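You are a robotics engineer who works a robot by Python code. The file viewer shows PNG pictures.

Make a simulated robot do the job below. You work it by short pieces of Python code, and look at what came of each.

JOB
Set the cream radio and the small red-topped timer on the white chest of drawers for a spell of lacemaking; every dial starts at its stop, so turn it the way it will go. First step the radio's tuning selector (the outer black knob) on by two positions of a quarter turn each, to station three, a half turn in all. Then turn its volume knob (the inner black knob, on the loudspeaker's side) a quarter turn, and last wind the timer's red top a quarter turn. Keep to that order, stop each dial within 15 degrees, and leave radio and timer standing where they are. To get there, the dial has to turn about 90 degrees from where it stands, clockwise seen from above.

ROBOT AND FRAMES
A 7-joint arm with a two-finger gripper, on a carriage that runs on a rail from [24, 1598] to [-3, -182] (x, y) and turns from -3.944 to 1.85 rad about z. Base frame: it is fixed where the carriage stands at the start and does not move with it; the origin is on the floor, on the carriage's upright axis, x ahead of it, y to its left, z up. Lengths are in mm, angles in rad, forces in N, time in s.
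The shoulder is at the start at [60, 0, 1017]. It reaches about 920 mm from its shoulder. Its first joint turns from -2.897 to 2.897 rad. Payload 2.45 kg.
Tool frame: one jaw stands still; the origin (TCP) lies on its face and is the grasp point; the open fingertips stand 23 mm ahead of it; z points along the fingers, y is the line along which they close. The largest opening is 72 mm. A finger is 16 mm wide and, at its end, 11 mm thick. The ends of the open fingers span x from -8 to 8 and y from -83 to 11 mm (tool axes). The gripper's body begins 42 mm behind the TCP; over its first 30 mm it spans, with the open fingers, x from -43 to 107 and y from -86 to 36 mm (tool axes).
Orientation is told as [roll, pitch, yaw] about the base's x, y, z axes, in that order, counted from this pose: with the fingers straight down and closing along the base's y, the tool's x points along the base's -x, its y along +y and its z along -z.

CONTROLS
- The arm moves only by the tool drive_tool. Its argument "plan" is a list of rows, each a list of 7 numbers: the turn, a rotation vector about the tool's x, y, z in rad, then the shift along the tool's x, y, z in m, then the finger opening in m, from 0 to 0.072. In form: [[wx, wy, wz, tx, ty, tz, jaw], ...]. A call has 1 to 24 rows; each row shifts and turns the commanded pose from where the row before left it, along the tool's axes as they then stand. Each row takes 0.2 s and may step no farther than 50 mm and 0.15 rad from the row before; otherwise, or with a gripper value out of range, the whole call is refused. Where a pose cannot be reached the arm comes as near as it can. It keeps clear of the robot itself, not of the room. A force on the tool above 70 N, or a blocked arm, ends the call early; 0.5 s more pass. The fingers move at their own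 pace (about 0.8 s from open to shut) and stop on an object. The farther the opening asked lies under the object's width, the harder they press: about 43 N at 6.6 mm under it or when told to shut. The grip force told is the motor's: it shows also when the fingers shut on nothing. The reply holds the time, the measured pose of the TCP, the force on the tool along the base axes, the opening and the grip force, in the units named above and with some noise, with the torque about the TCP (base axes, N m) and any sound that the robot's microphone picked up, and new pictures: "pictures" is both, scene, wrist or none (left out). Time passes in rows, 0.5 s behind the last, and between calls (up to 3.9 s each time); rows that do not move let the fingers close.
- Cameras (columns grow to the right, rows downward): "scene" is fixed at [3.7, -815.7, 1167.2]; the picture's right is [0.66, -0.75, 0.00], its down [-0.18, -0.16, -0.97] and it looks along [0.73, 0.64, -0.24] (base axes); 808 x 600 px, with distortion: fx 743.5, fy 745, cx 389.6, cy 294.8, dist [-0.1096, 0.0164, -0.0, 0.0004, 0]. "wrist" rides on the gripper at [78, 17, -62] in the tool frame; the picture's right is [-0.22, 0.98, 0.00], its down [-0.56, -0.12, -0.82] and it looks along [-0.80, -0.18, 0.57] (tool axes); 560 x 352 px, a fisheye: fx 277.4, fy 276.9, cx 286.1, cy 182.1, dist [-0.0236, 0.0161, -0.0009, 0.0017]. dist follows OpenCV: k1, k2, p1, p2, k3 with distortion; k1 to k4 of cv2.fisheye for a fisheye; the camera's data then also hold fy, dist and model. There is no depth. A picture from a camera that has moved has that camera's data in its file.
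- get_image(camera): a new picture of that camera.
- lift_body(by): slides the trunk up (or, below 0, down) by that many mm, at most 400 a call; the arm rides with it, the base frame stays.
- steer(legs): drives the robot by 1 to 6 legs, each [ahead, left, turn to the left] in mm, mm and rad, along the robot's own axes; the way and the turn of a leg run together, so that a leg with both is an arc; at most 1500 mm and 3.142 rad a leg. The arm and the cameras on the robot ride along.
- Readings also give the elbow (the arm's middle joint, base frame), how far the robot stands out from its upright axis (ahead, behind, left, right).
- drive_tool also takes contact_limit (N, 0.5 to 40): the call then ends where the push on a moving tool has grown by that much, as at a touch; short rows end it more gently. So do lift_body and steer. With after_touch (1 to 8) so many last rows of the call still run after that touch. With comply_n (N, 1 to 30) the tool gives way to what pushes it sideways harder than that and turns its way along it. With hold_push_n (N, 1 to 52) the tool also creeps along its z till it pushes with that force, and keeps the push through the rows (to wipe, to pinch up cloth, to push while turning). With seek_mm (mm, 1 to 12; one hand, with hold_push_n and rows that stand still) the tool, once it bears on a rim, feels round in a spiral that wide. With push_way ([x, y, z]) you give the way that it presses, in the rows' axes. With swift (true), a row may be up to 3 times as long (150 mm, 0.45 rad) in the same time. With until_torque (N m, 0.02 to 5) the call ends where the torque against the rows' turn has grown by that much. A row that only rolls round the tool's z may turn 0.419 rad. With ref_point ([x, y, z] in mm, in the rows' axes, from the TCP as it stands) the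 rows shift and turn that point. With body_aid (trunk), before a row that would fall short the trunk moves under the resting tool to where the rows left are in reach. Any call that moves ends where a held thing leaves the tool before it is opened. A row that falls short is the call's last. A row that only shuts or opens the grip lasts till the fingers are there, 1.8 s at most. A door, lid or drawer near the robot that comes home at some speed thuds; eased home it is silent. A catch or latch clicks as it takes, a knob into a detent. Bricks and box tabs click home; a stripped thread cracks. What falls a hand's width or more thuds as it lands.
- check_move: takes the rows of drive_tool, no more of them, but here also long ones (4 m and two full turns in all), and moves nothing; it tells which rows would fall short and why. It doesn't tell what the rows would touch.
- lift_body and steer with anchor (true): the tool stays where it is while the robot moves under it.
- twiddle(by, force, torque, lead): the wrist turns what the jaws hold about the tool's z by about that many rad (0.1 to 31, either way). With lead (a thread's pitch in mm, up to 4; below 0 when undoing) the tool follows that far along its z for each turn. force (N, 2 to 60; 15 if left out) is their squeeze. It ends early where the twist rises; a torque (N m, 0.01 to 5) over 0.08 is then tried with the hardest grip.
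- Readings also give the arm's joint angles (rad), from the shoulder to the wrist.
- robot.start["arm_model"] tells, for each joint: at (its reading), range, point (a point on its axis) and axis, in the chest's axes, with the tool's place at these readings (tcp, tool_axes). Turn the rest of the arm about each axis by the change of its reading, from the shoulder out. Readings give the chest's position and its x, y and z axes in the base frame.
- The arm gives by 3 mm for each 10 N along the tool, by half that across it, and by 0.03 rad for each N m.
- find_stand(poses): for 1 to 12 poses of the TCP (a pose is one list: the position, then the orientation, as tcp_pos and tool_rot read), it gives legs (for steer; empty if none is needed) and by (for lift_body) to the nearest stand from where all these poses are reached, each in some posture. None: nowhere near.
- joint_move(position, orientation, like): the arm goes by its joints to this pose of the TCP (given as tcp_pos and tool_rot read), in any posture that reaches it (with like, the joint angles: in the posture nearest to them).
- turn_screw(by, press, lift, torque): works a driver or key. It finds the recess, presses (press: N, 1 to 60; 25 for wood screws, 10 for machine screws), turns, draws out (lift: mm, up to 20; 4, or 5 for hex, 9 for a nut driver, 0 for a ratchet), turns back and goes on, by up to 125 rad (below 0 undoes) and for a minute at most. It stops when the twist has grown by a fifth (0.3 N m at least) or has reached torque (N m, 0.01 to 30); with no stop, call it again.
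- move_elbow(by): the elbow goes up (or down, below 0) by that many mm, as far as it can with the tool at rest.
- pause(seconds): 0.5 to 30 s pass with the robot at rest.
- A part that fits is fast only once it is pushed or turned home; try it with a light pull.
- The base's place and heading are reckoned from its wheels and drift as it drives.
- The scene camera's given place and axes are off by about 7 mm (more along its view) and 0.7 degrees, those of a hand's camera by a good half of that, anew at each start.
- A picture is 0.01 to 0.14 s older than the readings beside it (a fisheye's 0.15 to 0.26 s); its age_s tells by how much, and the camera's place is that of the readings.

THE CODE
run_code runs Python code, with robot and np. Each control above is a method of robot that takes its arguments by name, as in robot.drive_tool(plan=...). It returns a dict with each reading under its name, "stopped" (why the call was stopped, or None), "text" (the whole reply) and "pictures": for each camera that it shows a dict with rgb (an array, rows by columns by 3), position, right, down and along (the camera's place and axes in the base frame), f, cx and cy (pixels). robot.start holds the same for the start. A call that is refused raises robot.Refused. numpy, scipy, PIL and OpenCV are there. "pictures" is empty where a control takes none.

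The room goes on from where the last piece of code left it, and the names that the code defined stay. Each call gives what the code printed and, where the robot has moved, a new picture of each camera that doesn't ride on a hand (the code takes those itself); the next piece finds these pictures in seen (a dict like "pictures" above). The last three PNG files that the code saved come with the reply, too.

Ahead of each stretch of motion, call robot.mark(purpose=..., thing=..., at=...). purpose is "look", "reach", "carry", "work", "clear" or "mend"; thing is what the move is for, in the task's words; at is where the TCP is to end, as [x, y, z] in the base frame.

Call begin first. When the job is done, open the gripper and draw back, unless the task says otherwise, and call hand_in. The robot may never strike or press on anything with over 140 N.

Request:
begin()

```text
The code runs in /workdir/runs/start0.
clock: 0.0
tcp_pos: [381.4, -355.9, 1088.7]
tool_rot: [0.0, 0.0, -0.001]
force: [-0.4, 0.0, -0.4]
torque: [0.01, -0.02, 0.04]
width: 71.8
grip_force: 0.0
joint angles: [0.963, 0.354, 0.168, 1.7, -0.424, 1.288, -1.136]
elbow: [168.7, -140.4, 1387.4]
trunk travel left (down, up): [-500.0, 90.0]
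robot x, y, heading: [0.1, 0.3, -0.005]
stands out: [444.0, 228.0, 1809.0, 443.0]
chest position: [-0.0, 0.3, 1016.8]
chest axes: [[1.0, 0.0, 0.0], [0.0, 1.0, 0.0], [0.0, 0.0, 1.0]]
at 0 s; pictures: scene
```

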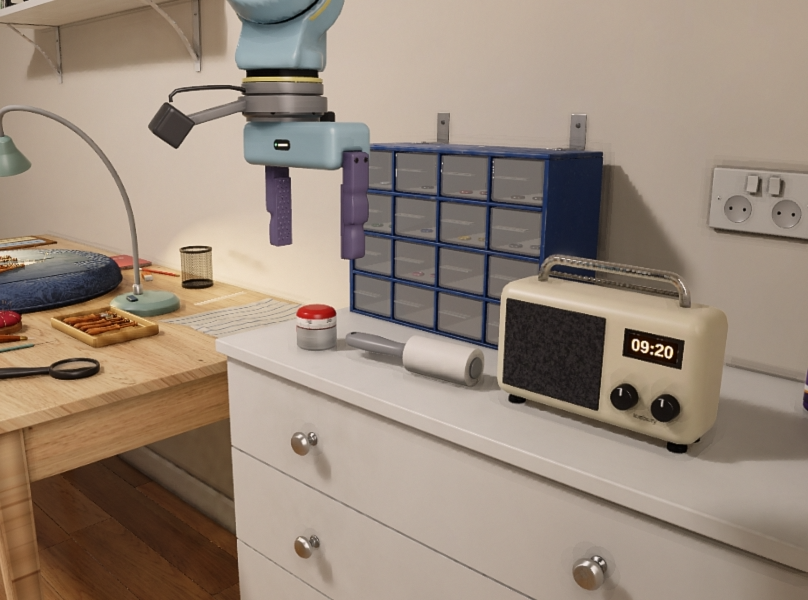

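```python
from PIL import Image
import cv2, pprint
for k,v in robot.start.items():
    if k not in ('pictures',): print(k, v)
s=robot.get_image(camera='scene'); w=robot.get_image(camera='wrist')
print(s.keys())
S=s['pictures']['scene']; W=w['pictures']['wrist']
for P in (S,W):
    print({k:v for k,v in P.items() if k!='rgb'})
Image.fromarray(S['rgb']).save('s0.png')
Image.fromarray(W['rgb']).resize((1120,704),Image.LANCZOS).save('w0.png')
Image.fromarray(S['rgb'][240:480,470:750]).resize((1120,960),Image.LANCZOS).save('s0c.png')
```

```text
stopped None
text clock: 0.0
tcp_pos: [381.4, -355.9, 1088.7]
tool_rot: [0.0, 0.0, -0.001]
force: [-0.4, 0.0, -0.4]
torque: [0.01, -0.02, 0.04]
width: 71.8
grip_force: 0.0
joint angles: [0.963, 0.354, 0.168, 1.7, -0.424, 1.288, -1.136]
elbow: [168.7, -140.4, 1387.4]
trunk travel left (down, up): [-500.0, 90.0]
robot x, y, heading: [0.1, 0.3, -0.005]
stands out: [444.0, 228.0, 1809.0, 443.0]
chest position: [-0.0, 0.3, 1016.8]
chest axes: [[1.0, 0.0, 0.0], [0.0, 1.0, 0.0], [0.0, 0.0, 1.0]]
clock 0.0
tcp_pos [381.4, -355.9, 1088.7]
tool_rot [0.0, 0.0, -0.001]
force [-0.4, 0.0, -0.4]
torque [0.01, -0.02, 0.04]
width 71.8
grip_force 0.0
joint angles [0.963, 0.354, 0.168, 1.7, -0.424, 1.288, -1.136]
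elbow [168.7, -140.4, 1387.4]
trunk travel left (down, up) [-500.0, 90.0]
robot x, y, heading [0.1, 0.3, -0.005]
stands out [444.0, 228.0, 1809.0, 443.0]
chest position [-0.0, 0.3, 1016.8]
chest axes [[1.0, 0.0, 0.0], [0.0, 1.0, 0.0], [0.0, 0.0, 1.0]]
arm_model {'at': [0.96307, 0.35395, 0.16685, 1.69925, -0.42342, 1.28788, -1.13638], 'range': [[-2.86234, 2.86234], [-1.46608, 2.05949], [-2.56563, 2.56563], [0.03491, 2.56563], [-2.86234, 2.86234], [-2.86234, 2.86234], [-3.00197, 3.00197]], 'point': [[60.0, 0.0, -168.4], [60.0, 0.0, 0.0], [84.1, -34.6, 114.2], [165.7, -140.9, 367.6], [242.2, -219.6, 354.0], [381.9, -356.8, 252.8], [381.9, -356.8, 182.8]], 'axis': [[0.0, 0.0, -1.0], [0.821, 0.5709, 0.0], [0.1979, -0.2845, 0.938], [0.7207, 0.6909, 0.0575], [0.6336, -0.6227, -0.4591], [0.7858, 0.3646, -0.4996], [0.0007, 0.0001, -1.0]], 'slides': [False, False, False, False, False, False, False], 'tcp': [382.0, -356.8, 71.2], 'tool_axes': [[-1.0, -0.0002, -0.0007], [-0.0002, 1.0, 0.0001], [0.0007, 0.0001, -1.0]]}
dict_keys(['stopped', 'text', 'taken', 'pictures'])
{'position': array([   3.7, -815.7, 1167.2]), 'right': array([ 0.6606, -0.7508,  0.    ]), 'down': array([-0.1782, -0.1568, -0.9714]), 'along': array([ 0.7293,  0.6417, -0.2373]), 'f': 743.5, 'cx': 389.6, 'cy': 294.8, 'fy': 745.0, 'dist': array([-0.1096,  0.0164, -0.    ,  0.0004,  0.    ]), 'model': 'radial', 'age_s': 0.081}
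{'position': array([ 304.8, -340.1, 1150.1]), 'right': array([0.2175, 0.9761, 0.0012]), 'down': array([ 0.5589, -0.1255,  0.8197]), 'along': array([ 0.8002, -0.1777, -0.5728]), 'f': 277.4, 'cx': 286.1, 'cy': 182.1, 'fy': 276.9, 'dist': array([-0.0236,  0.0161, -0.0009,  0.0017]), 'model': 'fisheye', 'age_s': 0.244}
at 0 s; pictures: s0.png, w0.png, s0c.png
```

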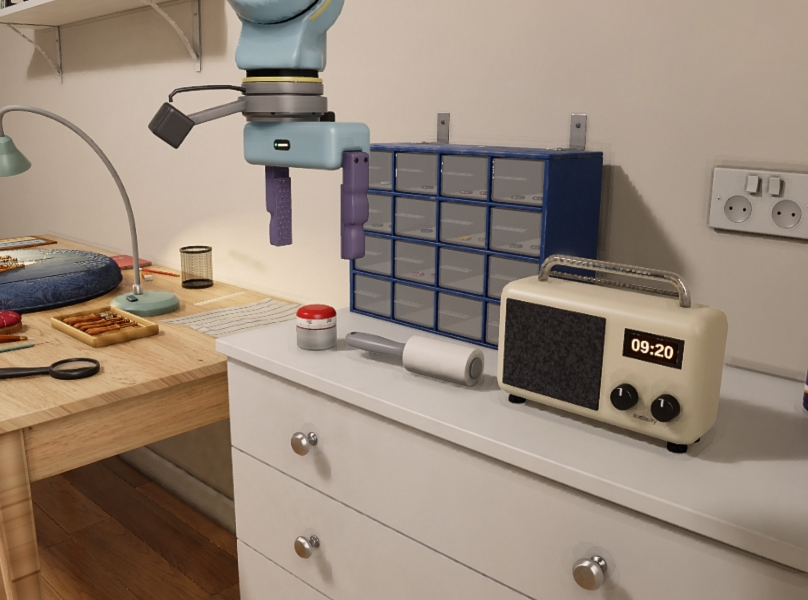

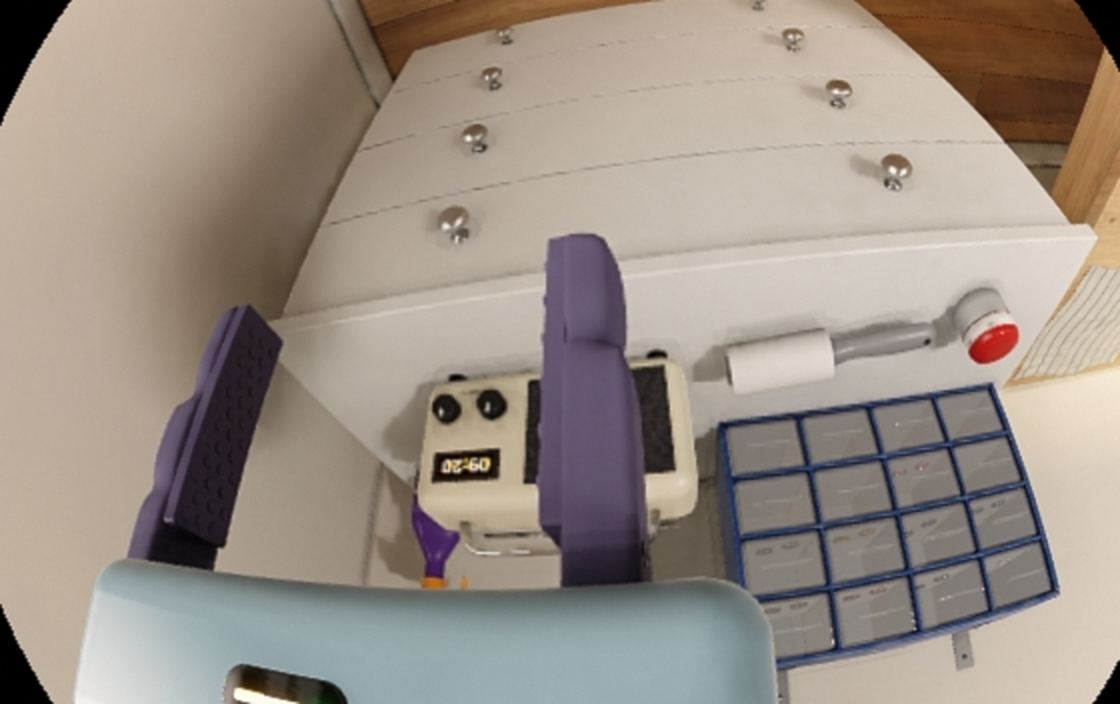

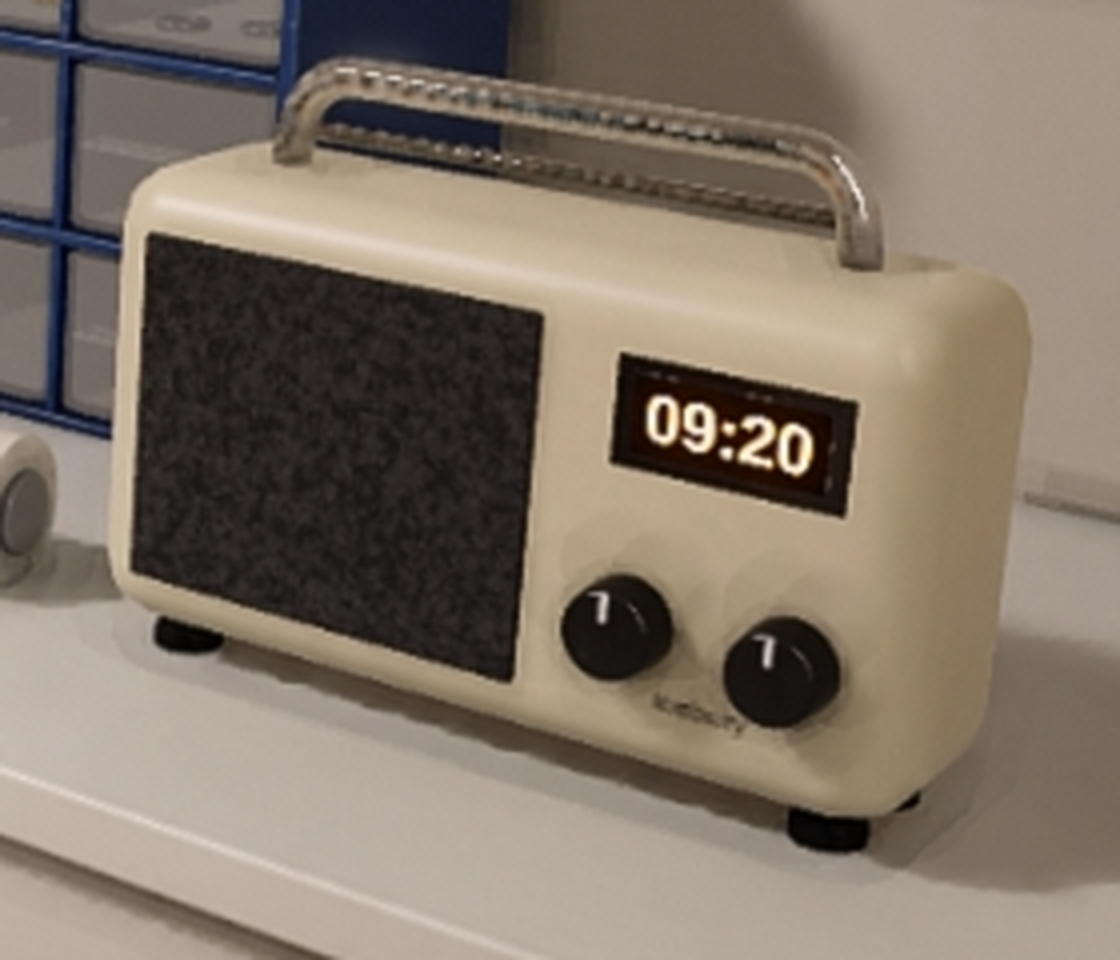

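```python
def ray(P,u,v):
    K=np.array([[P['f'],0,P['cx']],[0,P.get('fy',P['f']),P['cy']],[0,0,1]])
    p=np.array([[[u,v]]],float)
    if P['model']=='fisheye':
        x=(u-P['cx'])/P['f']; y=(v-P['cy'])/P['fy']; td=np.hypot(x,y); k=P['dist']; t=td
        for _ in range(30):
            f=t*(1+k[0]*t**2+k[1]*t**4+k[2]*t**6+k[3]*t**8)-td
            df=1+3*k[0]*t**2+5*k[1]*t**4+7*k[2]*t**6+9*k[3]*t**8
            t-=f/df
        d=np.array([np.sin(t)*x/td,np.sin(t)*y/td,np.cos(t)])
    else:
        q=cv2.undistortPointsIter(p,K,np.array(P['dist']),None,None,(3,50,1e-9))[0,0]
        d=np.array([q[0],q[1],1.]); d/=np.linalg.norm(d)
    M=np.array([P['right'],P['down'],P['along']]).T
    d=M@d
    return np.array(P['position'],float), d/np.linalg.norm(d)
def proj(P,X):
    X=np.atleast_2d(np.array(X,float))
    M=np.array([P['right'],P['down'],P['along']])
    c=(X-P['position'])@M.T
    k=P['dist']
    if P['model']=='fisheye':
        r=np.hypot(c[:,0],c[:,1]); t=np.arctan2(r,c[:,2])
        td=t*(1+k[0]*t**2+k[1]*t**4+k[2]*t**6+k[3]*t**8)
        x=td*c[:,0]/r; y=td*c[:,1]/r
    else:
        a=c[:,0]/c[:,2]; b=c[:,1]/c[:,2]; r2=a*a+b*b
        f=1+k[0]*r2+k[1]*r2**2+k[4]*r2**3
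        x=a*f+2*k[2]*a*b+k[3]*(r2+2*a*a); y=b*f+k[2]*(r2+2*b*b)+2*k[3]*a*b
    return np.c_[P['f']*x+P['cx'],P['fy']*y+P['cy']]
def tri(rays):
    A=np.zeros((3,3)); b=np.zeros(3)
    for o,d in rays:
        M=np.eye(3)-np.outer(d,d); A+=M; b+=M@o
    X=np.linalg.solve(A,b)
    return X,[round(float(np.linalg.norm(np.cross(X-o,d))),1) for o,d in rays]
def crop(P,x0,y0,x1,y1,sc,name,pts=None,gamma=1.0,grid=True):
    im=P['rgb'][y0:y1,x0:x1]
    if gamma!=1: im=(255*(im/255.)**gamma).astype(np.uint8)
    im=cv2.resize(im,None,fx=sc,fy=sc,interpolation=cv2.INTER_CUBIC).copy()
    if grid:
        st=10 if sc>=6 else 20
        for x in range((x0//st+1)*st,x1,st):
            X=int((x-x0+.5)*sc); cv2.line(im,(X,0),(X,8),(0,255,0),1); cv2.putText(im,str(x),(X-12,20),0,0.38,(0,200,0),1)
        for y in range((y0//st+1)*st,y1,st):
            Y=int((y-y0+.5)*sc); cv2.line(im,(0,Y),(8,Y),(0,255,0),1); cv2.putText(im,str(y),(10,Y+4),0,0.38,(0,200,0),1)
    if pts is not None:
        for u,v in pts:
            cv2.circle(im,(int((u-x0+.5)*sc),int((v-y0+.5)*sc)),1,(0,255,255),-1)
    Image.fromarray(im).save(name)
def avg(cam,n=6):
    ps=[robot.get_image(camera=cam)['pictures'][cam] for _ in range(n)]
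    P=dict(ps[-1]); P['rgb']=np.mean([p['rgb'].astype(float) for p in ps],0).round().astype(np.uint8)
    return P
S0=avg('scene'); W0=avg('wrist')
crop(W0,200,170,360,290,7,'a.png',gamma=0.8)
crop(S0,595,320,715,460,8,'b.png',gamma=0.6)
crop(S0,280,290,360,365,12,'c.png')
```

```text
at 0 s; pictures: a.png, b.png, c.png
```

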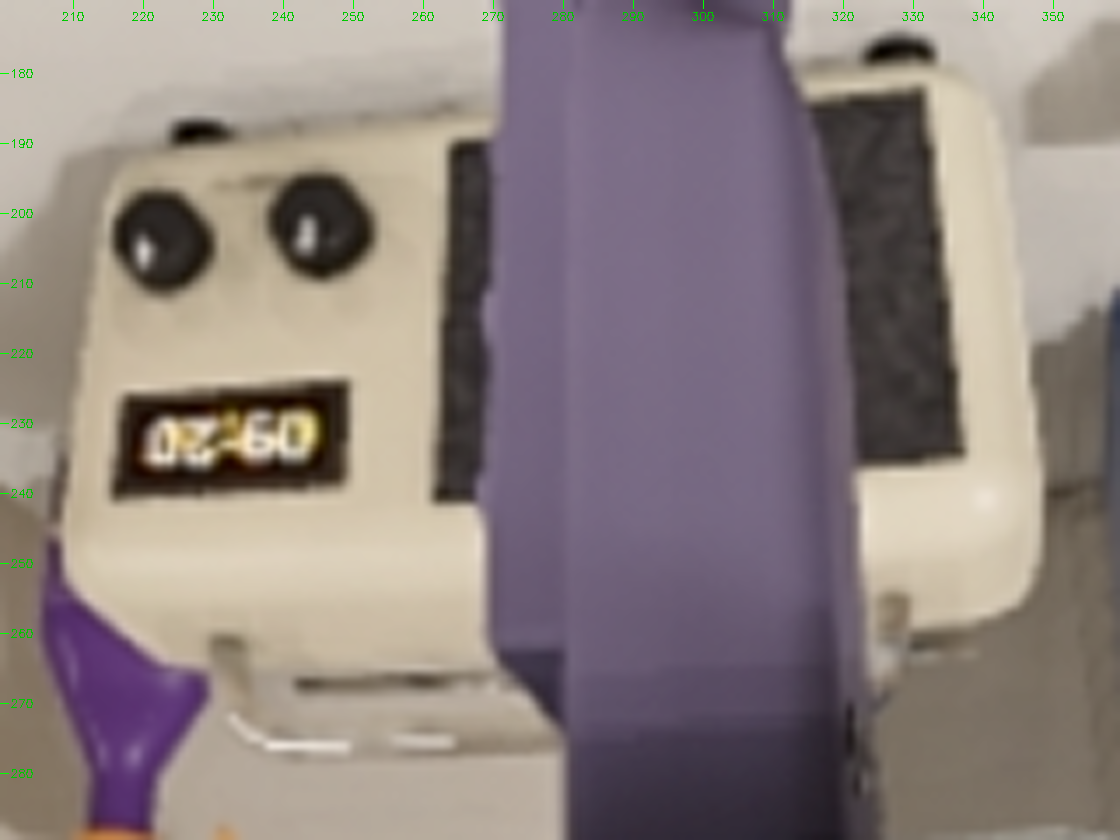

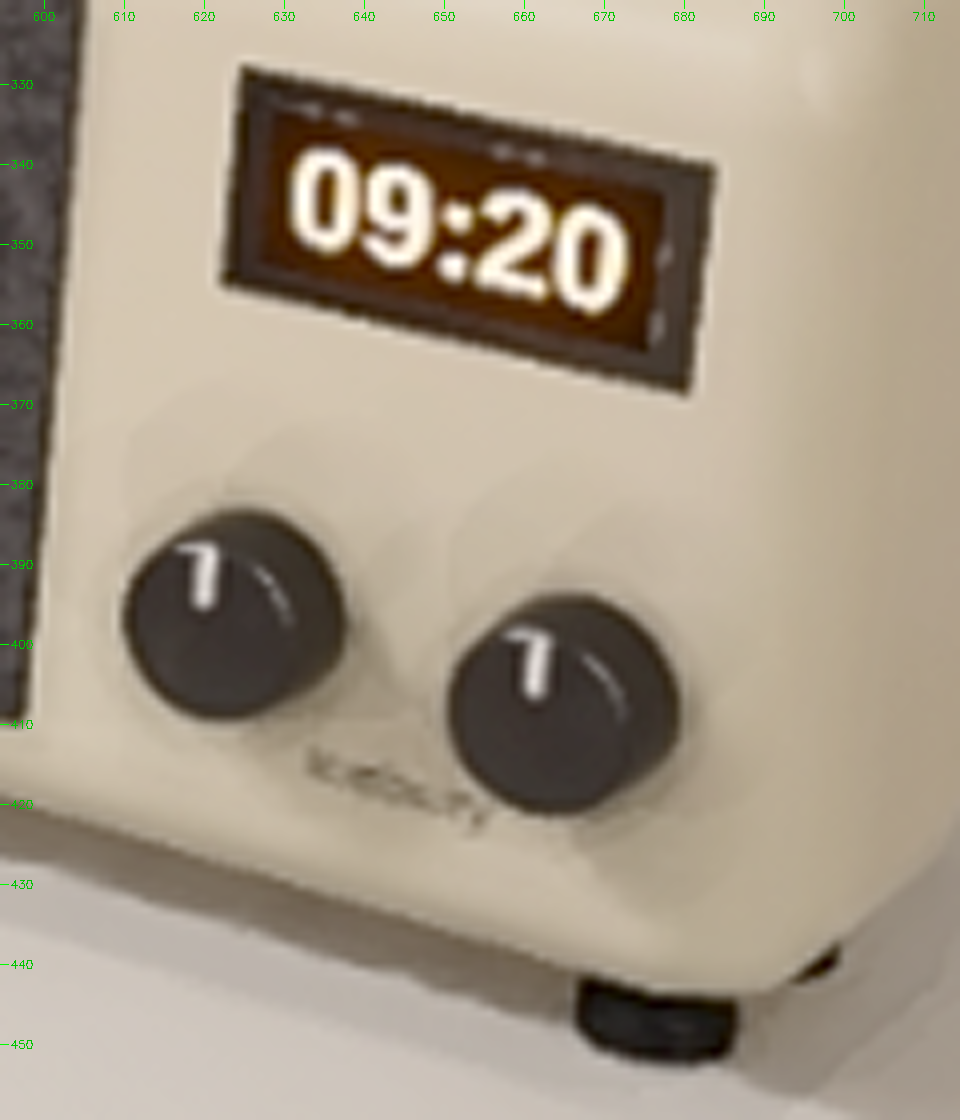

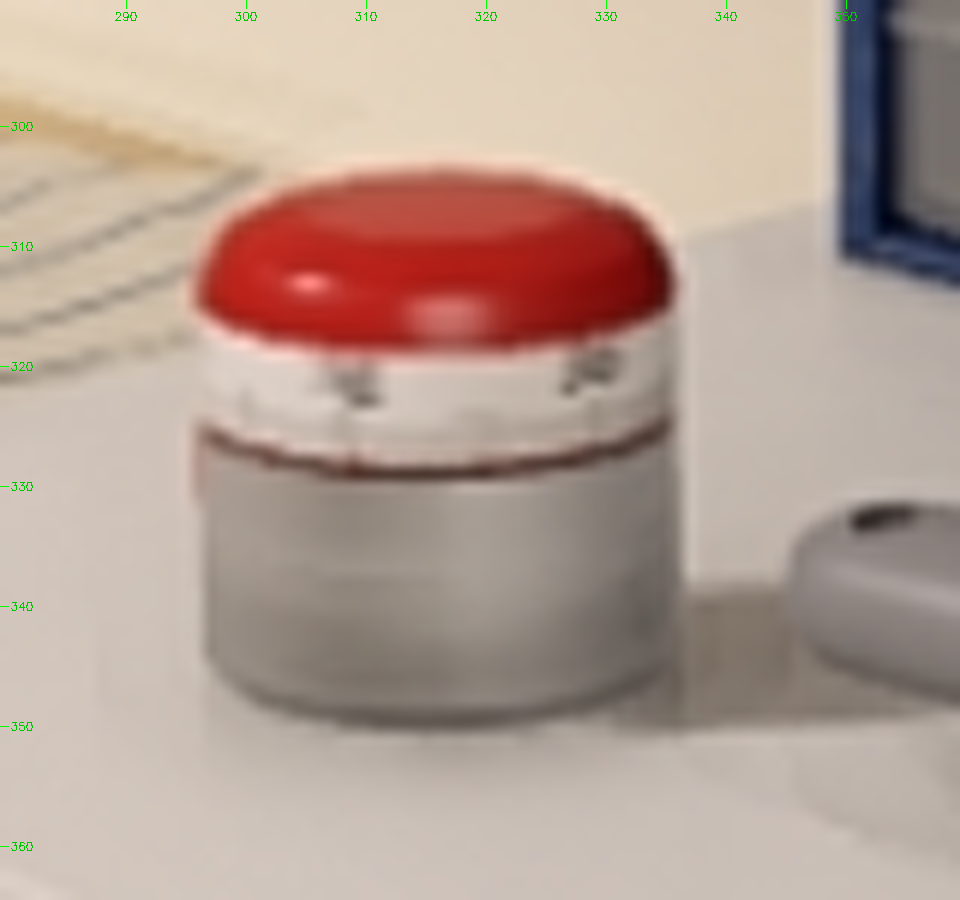

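```python
def cp(x0,y0,sc,X,Y): return (x0+X/sc-.5, y0+Y/sc-.5)
wa=lambda X,Y: cp(200,170,7,X,Y)
sb=lambda X,Y: cp(595,320,8,X,Y)
sc_=lambda X,Y: cp(470,240,4,X,Y)
pairs={
'dispTL':(sb(242,64),wa(347,486)),
'dispTR':(sb(717,165),wa(110,499)),
'dispBR':(sb(689,396),wa(123,396)),
'dispBL':(sb(220,283),wa(350,380)),
'grTL':(sc_(147,232),wa(965,458)),
'grTR':(sc_(544,313),wa(433,503)),
'grBR':(sc_(513,683),wa(449,142)),
'grBL':(sc_(131,570),wa(925,88)),
'vol':(sb(235,614),wa(321,226)),
'tun':(sb(564,704),wa(163,242)),
'timertop':((316,306.5),(497.5,173)),
'chestcorner':((216,340),(547,114)),
'knobL':((298,442),(448.5,83)),
'knobR':((587,573),(226.5,109)),
'blueBL':((350,311),(496,192)),
}
X3={}
for k,(a,b) in pairs.items():
    X,e=tri([ray(S0,*a),ray(W0,*b)]); X3[k]=X; print(k,X.round(1),e)
crop(W0,455,125,535,195,12,'a.png')
```

```text
dispTL [ 740.  -505.3  949.5] [3.6, 3.6]
dispTR [ 736.  -571.9  950.2] [4.1, 4.1]
dispBR [ 735.7 -571.6  919.3] [4.2, 4.2]
dispBL [ 738.2 -505.7  919.4] [3.8, 3.8]
grTL [ 750.7 -347.6  953.9] [2.7, 2.7]
grTR [ 740.9 -481.9  955.9] [3.5, 3.5]
grBR [ 739.8 -481.7  847.2] [2.6, 2.6]
grBL [ 747.9 -348.1  845.2] [1.3, 1.3]
vol [ 731.  -514.7  875.4] [3.0, 3.0]
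tun [ 729.  -561.8  875.7] [3.5, 3.5]
timertop [770.4  18.5 869.7] [5.4, 5.4]
chestcorner [650.2 130.2 822. ] [10.1, 10.1]
knobL [644.  -74.6 713.9] [3.4, 3.4]
knobR [ 628.  -535.9  716.4] [1.1, 1.1]
blueBL [994.5 159.4 794.9] [1.5, 1.5]
at 0 s; pictures: a.png
```

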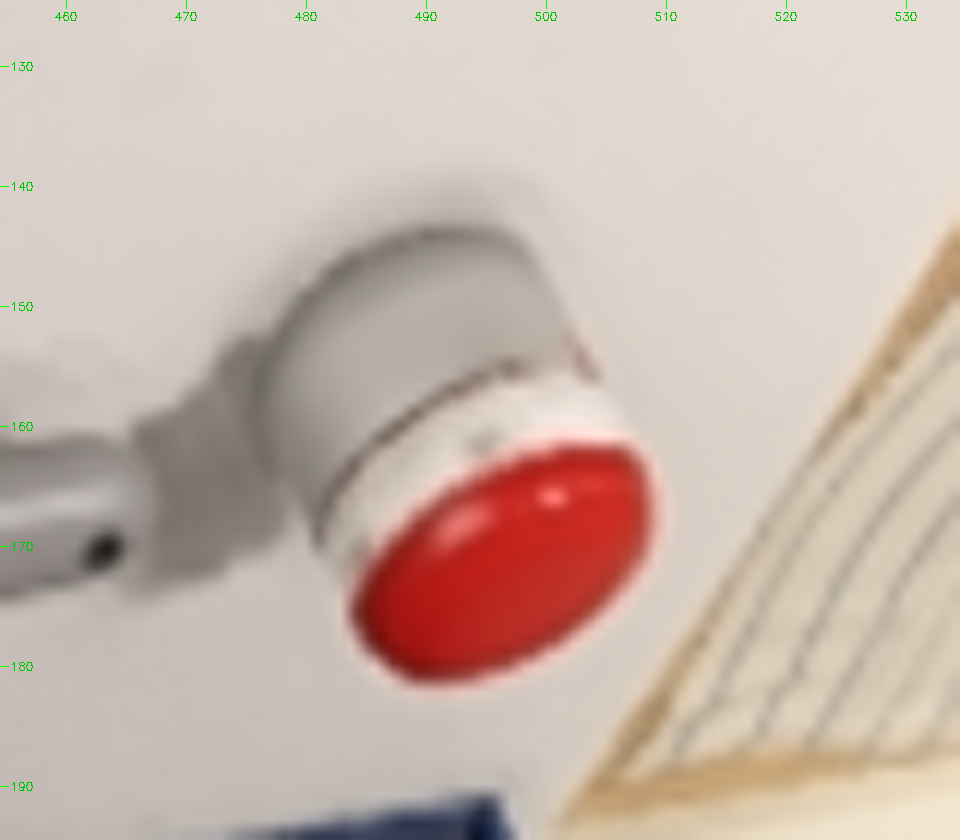

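```python
from scipy.spatial.transform import Rotation as Rot
R0=np.diag([-1.,1,-1])
def Rm(rpy): return Rot.from_euler('xyz',rpy).as_matrix()@R0
def rpy(R): return Rot.from_matrix(R@R0.T).as_euler('xyz')
p0=np.array(robot.start['tcp_pos']); Rs=Rm(robot.start['tool_rot'])
tips=np.array([[x,y,23] for x in(-8,8) for y in (0,11,-72,-83)])
box=np.array([[x,y,z] for x in(-43,-25,0,25,43) for y in (-86,36) for z in(-42,-72)])
pts=proj(S0,p0+np.r_[tips,box,[[78,17,-62]],[[0,0,0]]]@Rs.T)
crop(S0,135,40,385,275,4,'a.png',pts=pts)
im=np.array(Image.open('a.png'))
for q,(u,v) in zip(np.r_[tips,box],pts):
    if q[2]!=23: cv2.putText(im,'%d,%d'%(q[0],q[1]),(int((u-135)*4)+4,int((v-40)*4)),0,0.35,(255,0,0),1)
Image.fromarray(im).save('a.png')
pw=proj(W0,p0+tips@Rs.T); print(np.c_[tips,pw].round(1))
crop(W0,60,100,340,300,4,'b.png',pts=pw)
```

```text
[[ -8.    0.   23.  292.7 136.2]
 [ -8.   11.   23.  317.9 132.5]
 [ -8.  -72.   23.  155.6 161. ]
 [ -8.  -83.   23.  140.2 164.3]
 [  8.    0.   23.  284.6 108.6]
 [  8.   11.   23.  312.3 104.2]
 [  8.  -72.   23.  138.7 140.9]
 [  8.  -83.   23.  123.2 145.3]]
at 0 s; pictures: a.png, b.png
```

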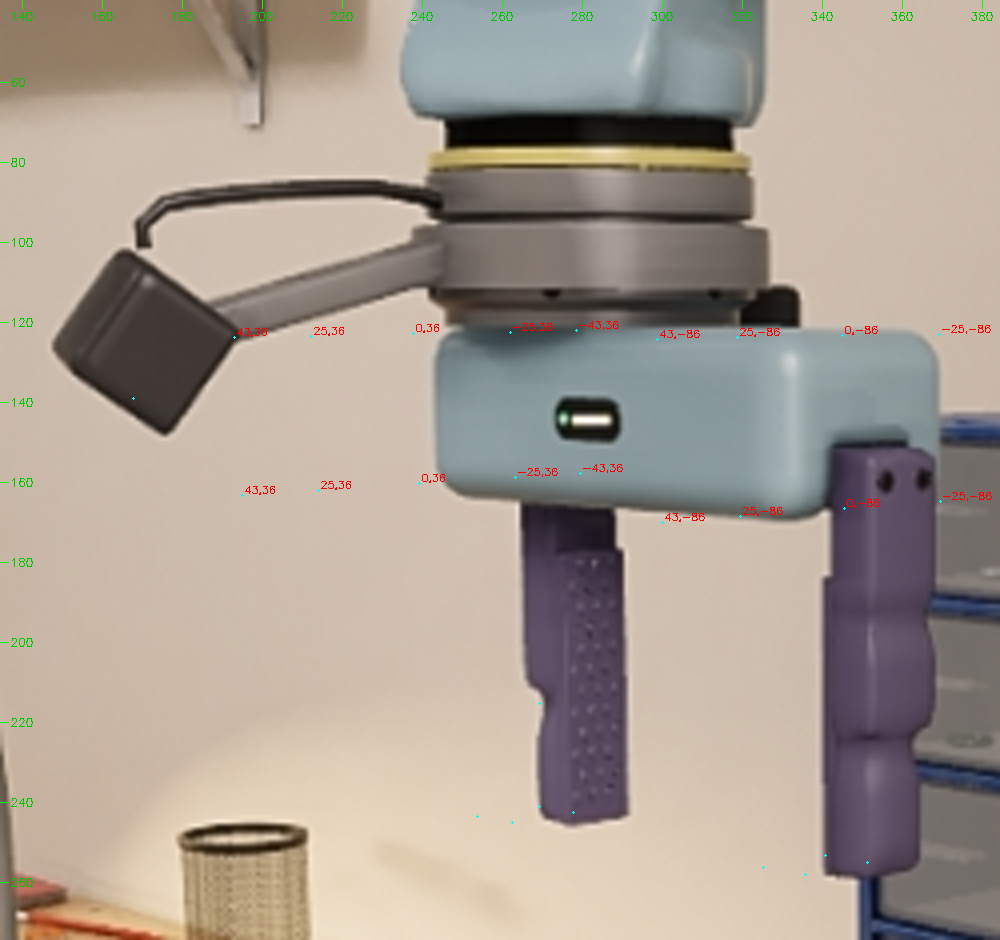

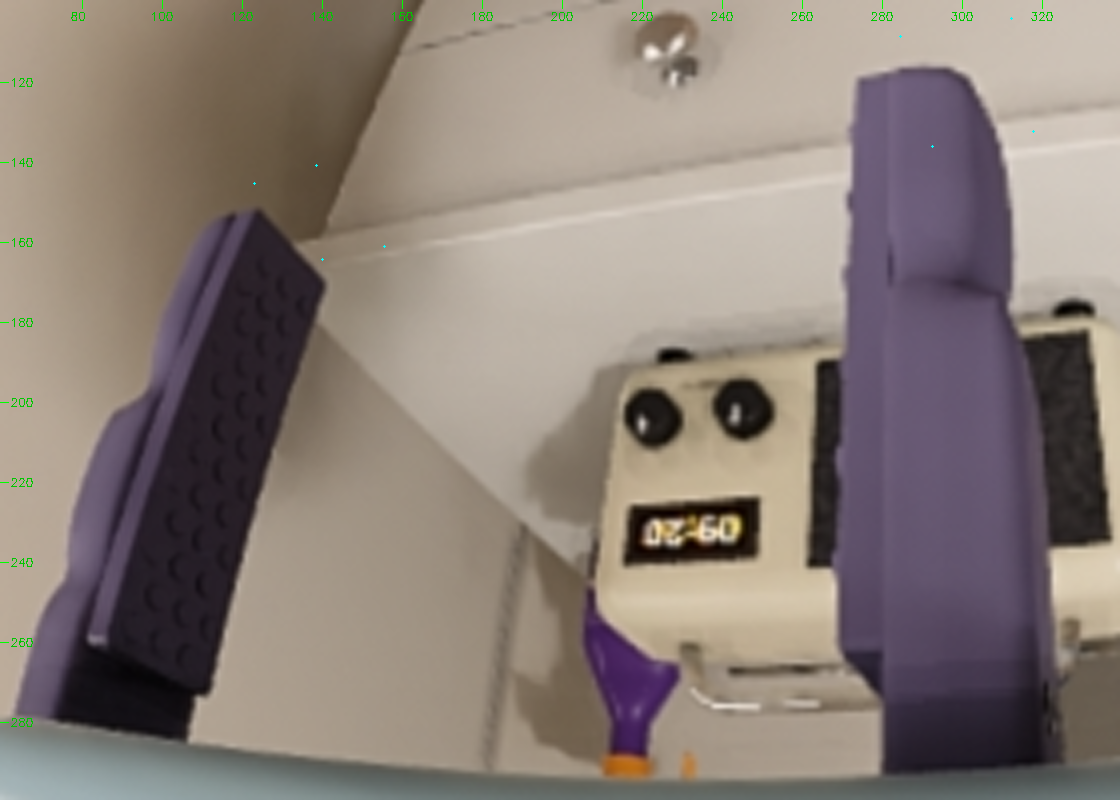

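```python
crop(W0,70,140,150,280,7,'a.png',gamma=0.6)
crop(W0,255,105,335,285,6,'b.png',gamma=0.7)
crop(S0,255,160,375,268,9,'c.png',gamma=0.7)
```

```text
at 0 s; pictures: a.png, b.png, c.png
```

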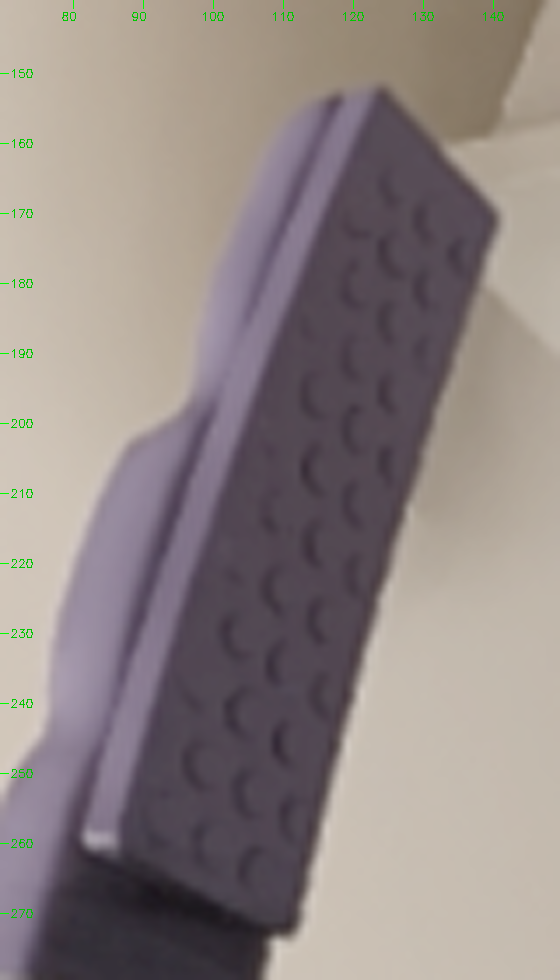

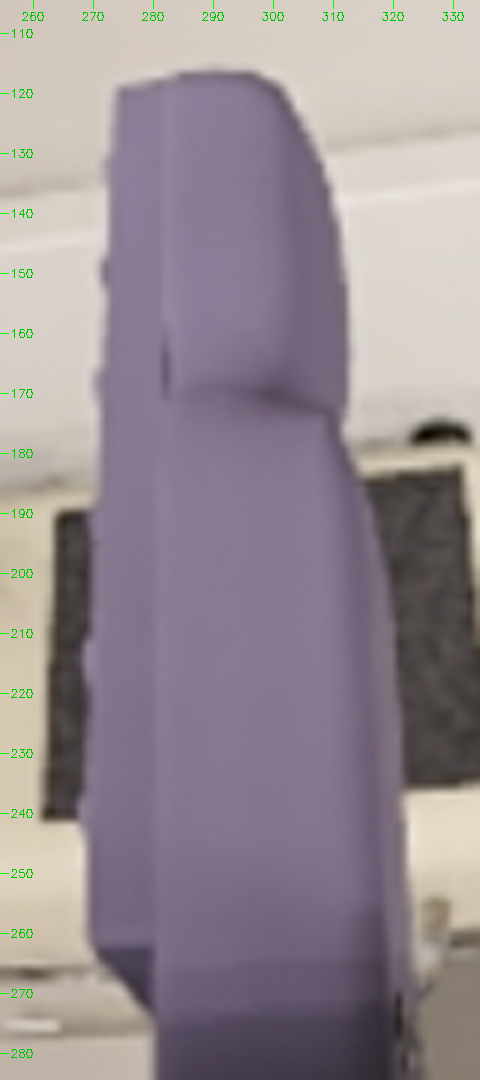

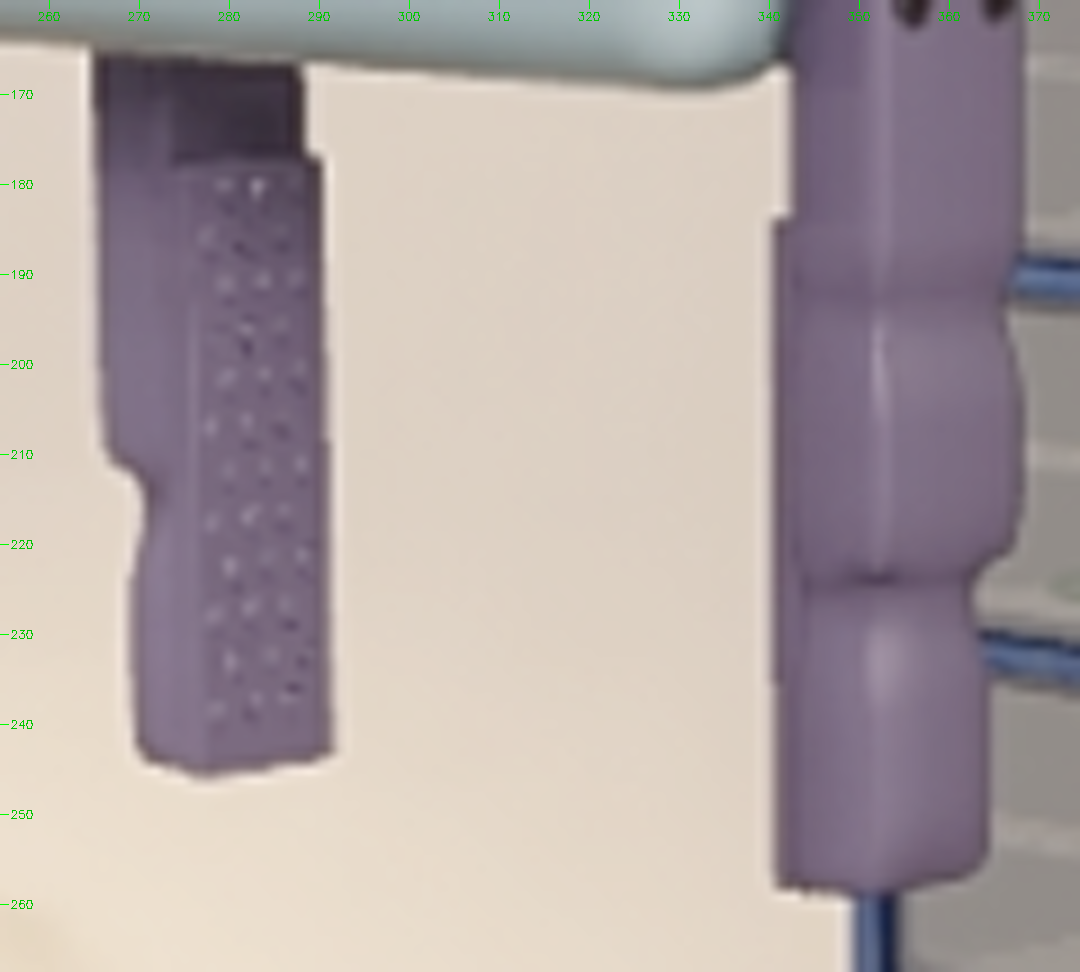

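```python
from scipy.optimize import least_squares
# nominal wrist cam in tool frame
Mw=np.array([W0['right'],W0['down'],W0['along']]).T
Mw_t=Rs.T@Mw; cw_t=Rs.T@(W0['position']-p0); print(Mw_t.T.round(4),cw_t.round(2))
cw_t=np.array([78,17,-62.]) if np.linalg.norm(cw_t-[78,17,-62])>3 else cw_t
def corr(P,x):
    # x: shift (3) and turn (3) in the camera's own axes
    M=np.array([P['right'],P['down'],P['along']]).T
    U,_,Vt=np.linalg.svd(M); M=U@Vt
    M2=M@Rot.from_rotvec(x[3:6]).as_matrix()
    Q=dict(P); Q['position']=np.array(P['position'])+M@x[:3]; Q['right'],Q['down'],Q['along']=M2.T
    return Q
a1=lambda X,Y: cp(70,140,7,X,Y); b1=lambda X,Y: cp(255,105,6,X,Y); c1=lambda X,Y: cp(255,160,9,X,Y)
# (sx, y, tip?) 
wf=[((1,-71.8,1),a1(381,84)),((-1,-71.8,1),a1(501,217)),((1,-71.8,0),a1(113,852)),((-1,-71.8,0),a1(296,939)),((1,0,1),b1(116,88)),((1,0,0),b1(88,945))]
sf=[((1,0,1),c1(208,779)),((-1,0,1),c1(335,754)),((-1,0,0),c1(322,157)),((1,0,0),c1(197,163)),((1,-71.8,1),c1(776,887)),((1,-71.8,0),c1(773,218))]
names=['dispTL','dispTR','dispBR','dispBL','grTL','grTR','grBR','grBL']
def fp(q,g): return np.array([q[0]*g[0],q[1],g[1] if q[2] else g[2]])
def radio_pts(r):
    # origin = display's lower right corner; u to the left along the face, v up
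    o=r[:3]; yaw=r[3]; u=np.array([-np.sin(yaw),np.cos(yaw),0]); v=np.array([0,0,1.]); n=np.array([np.cos(yaw),np.sin(yaw),0])
    dw,dh,g0,g1,h0,h1=r[4:10]
    return {'dispBR':o,'dispBL':o+dw*u,'dispTR':o+dh*v,'dispTL':o+dw*u+dh*v,
            'grBR':o+g0*u+h0*v+n*r[10],'grBL':o+g1*u+h0*v+n*r[10],'grTR':o+g0*u+h1*v+n*r[10],'grTL':o+g1*u+h1*v+n*r[10]}
def res(x):
    Sx=corr(S0,x[:6]); Wx=corr(W0,x[6:12]); g=x[12:15]; r=x[15:26]
    out=[x[:3]/np.array([4,4,7]),x[3:6]/0.008,x[6:9]/3,x[9:12]/0.005,[(g[0]-8)/0.3,(g[1]-23)/0.5,(r[10]-0.5)/1]]
    for q,uv in wf: out.append((proj(Wx,p0+Rs@fp(q,g))[0]-uv)/0.7)
    for q,uv in sf: out.append((proj(Sx,p0+Rs@fp(q,g))[0]-uv)/0.7)
    rp=radio_pts(r)
    for k in names:
        out.append((proj(Sx,rp[k])[0]-pairs[k][0])/0.4); out.append((proj(Wx,rp[k])[0]-pairs[k][1])/0.4)
    return np.concatenate(out)
x0=np.r_[np.zeros(12),8,23,-30,736,-571,919,-0.06,66,30,90,224,-73,35,0.5]
f=least_squares(res,x0); xs=f.x
np.set_printoptions(suppress=True,linewidth=160)
print(xs.round(4)); print(f.fun.round(1)); 
sd=np.sqrt(np.diag(np.linalg.inv(f.jac.T@f.jac))); print(sd.round(4))
Sx=corr(S0,xs[:6]); Wx=corr(W0,xs[6:12])
pairs['timertop']=(cp(280,290,12,437,207),cp(455,125,12,520,600))
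for k,(a,b) in pairs.items():
    X,e=tri([ray(Sx,*a),ray(Wx,*b)]); X3[k]=X; print(k,X.round(1),e)
```

```text
[[-0.2165  0.9763 -0.0012]
 [-0.559  -0.1249 -0.8197]
 [-0.8004 -0.1769  0.5728]] [ 76.62  15.72 -61.4 ]
[  -6.1202   -2.2354    3.0997   -0.0007   -0.0091   -0.0106    3.493    -4.9447    7.0924    0.0037    0.0063   -0.0016    7.5212   22.8049  -30.5253
  726.7618 -558.8117  920.6197   -0.0172   65.1139   30.4722   88.003   217.0548  -69.7622   36.7255    0.0816]
[-1.5 -0.6  0.4 -0.1 -1.1 -1.3  1.2 -1.6  2.4  0.7  1.3 -0.3 -1.6 -0.4 -0.4  0.1 -0.3  0.3 -0.   0.7 -0.7  0.2  0.9 -0.3 -0.5 -0.3  0.3 -0.3 -0.4  0.3  0.2
  0.4 -0.3 -0.9  0.4  0.1 -0.4 -0.1  0.4 -0.3  0.3 -0.5  0.3 -0.5  0.1 -0.4  0.4  0.2 -0.6 -0.4 -0.2  0.5  0.2  0.9 -0.6  0.2 -0.1  0.1 -0.2  0.2  0.3  0.
  0.4 -0.  -0.5  0.1  0.  -0.1  0.4  0.1 -0.2]
[2.2477 1.7833 3.9528 0.0032 0.0041 0.0026 0.3326 0.5439 0.6128 0.003  0.0037 0.0022 0.1411 0.4908 0.5739 3.85   1.7652 2.3245 0.0063 0.6637 0.4751 0.8552
 1.9371 0.9016 0.5735 0.74  ]
dispTL [ 728.4 -493.5  950.9] [0.2, 0.2]
dispTR [ 727.3 -558.8  950.8] [0.2, 0.2]
dispBR [ 727.2 -558.7  920.4] [0.2, 0.2]
dispBL [ 726.9 -494.   921.3] [0.3, 0.3]
grTL [ 730.4 -341.8  957.4] [0.1, 0.1]
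grTR [ 728.1 -470.8  957.3] [0.2, 0.2]
grBR [ 728.3 -470.9  850.7] [0.1, 0.1]
grBL [ 730.4 -341.9  851.1] [0.0, 0.0]
vol [ 720.8 -503.1  878. ] [0.0, 0.0]
tun [ 720.7 -549.2  877.6] [0.0, 0.0]
timertop [737.3   1.3 881.6] [1.3, 1.3]
chestcorner [631.4 119.5 827.7] [4.2, 4.2]
knobL [628.4 -77.7 722.3] [0.0, 0.0]
knobR [ 623.4 -525.   719.3] [0.1, 0.1]
blueBL [937.7 127.3 813.7] [0.2, 0.2]
at 0 s; pictures: none, as the robot has not moved
```

```python
crop(S0,200,320,330,410,8,'a.png')
crop(S0,640,410,808,600,5,'b.png')
crop(W0,420,90,560,150,8,'c.png')
```

```text
at 0 s; pictures: a.png, b.png, c.png
```

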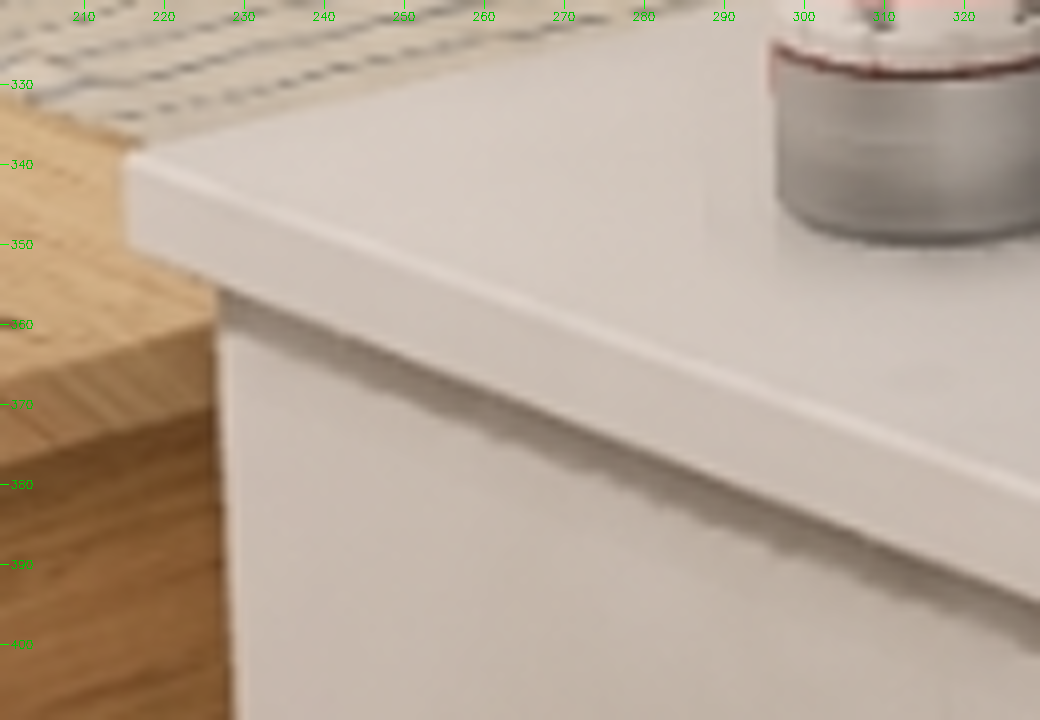

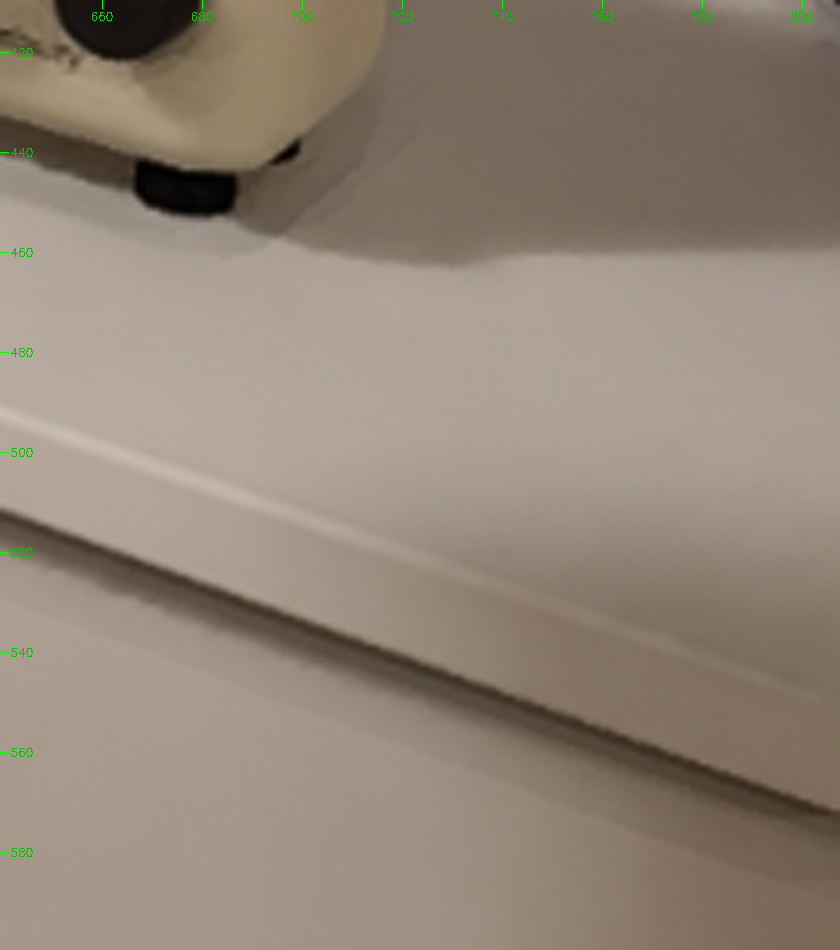

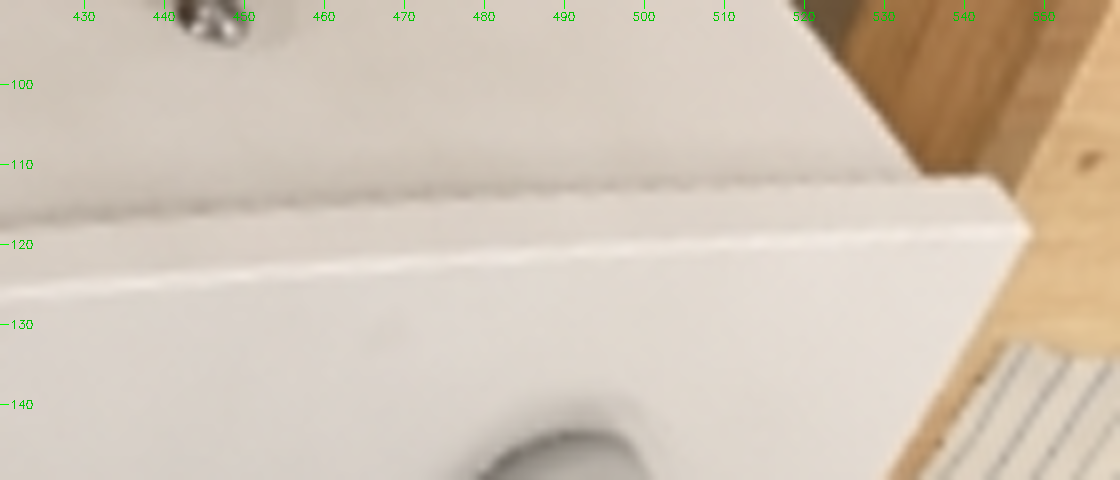

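```python
def plane(P,uv,n,d):
    o,r=ray(P,*uv); n=np.array(n,float); return o+r*(d-n@o)/(n@r)
cs=cp(200,320,8,126,157); cw=cp(420,90,8,1031,231)
print('corner',tri([ray(Sx,*cs),ray(Wx,*cw)]))
es=[cs,cp(200,320,8,1035,493),cp(640,410,5,5,412),cp(640,410,5,780,690)]
ew=[cw,cp(420,90,8,5,294),cp(60,100,4,400,250),cp(60,100,4,800,182)]
def pl(P,pts):
    D=np.array([ray(P,*p)[1] for p in pts]); n=np.linalg.svd(D)[2][-1]; return n,n@P['position']
n1,d1=pl(Sx,es); n2,d2=pl(Wx,ew)
for y in (120,0,-300,-550):
    A=np.array([[n1[0],n1[2]],[n2[0],n2[2]]]); b=np.array([d1-n1[1]*y,d2-n2[1]*y]); print(y,np.linalg.solve(A,b).round(1))
print('foot',plane(Sx,cp(640,410,5,186,198),[1,0,0],742), tri([ray(Sx,*cp(640,410,5,170,213)),ray(Wx,*wa(200,119))]))
# housing overlay
def overlay(P,p,R,boxes,x0,y0,x1,y1,sc,name):
    crop(P,x0,y0,x1,y1,sc,name); im=np.array(Image.open(name))
    for (xa,xb,ya,yb,za,zb) in boxes:
        c=np.array([[x,y,z] for x in(xa,xb) for y in(ya,yb) for z in(za,zb)])
        for i in range(8):
            for j in range(i):
                if (c[i]!=c[j]).sum()==1:
                    q=proj(P,p+np.linspace(c[i],c[j],10)@R.T); q=((q-[x0,y0]+.5)*sc).astype(np.int32)
                    cv2.polylines(im,[q],False,(255,0,0),1)
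    Image.fromarray(im).save(name)
overlay(Sx,p0,Rs,[(-22,22,-82,36,-76,-42)],135,40,385,275,4,'a.png')
# ring radius
for uv in [(238,100),(326.5,100),(242,80),(322,80),(235,60),(325.5,60)]:
    o,r=ray(Sx,*uv); n=np.cross(r,[0,0,1]); n/=np.linalg.norm(n); print(uv,round(n@(p0-o),1), round((o+r*np.linalg.norm((p0-o)[:2])/np.linalg.norm(r[:2]))[2]-p0[2],1))
```

```text
corner (array([651.28090186, 146.32954398, 819.08761228]), [1.8, 1.8])
120 [644.4 823.7]
0 [643.  823.1]
-300 [639.5 821.4]
-550 [636.6 820. ]
foot [ 742.         -559.46755896  826.09215465] (array([ 745.3414686 , -555.21177242,  819.87997436]), [0.2, 0.2])
(238, 100) 33.2 89.7
(326.5, 100) -34.3 89.8
(242, 80) 29.8 104.6
(322, 80) -31.0 104.9
(235, 60) 34.7 119.4
(325.5, 60) -33.7 119.9
at 0 s; pictures: a.png
```

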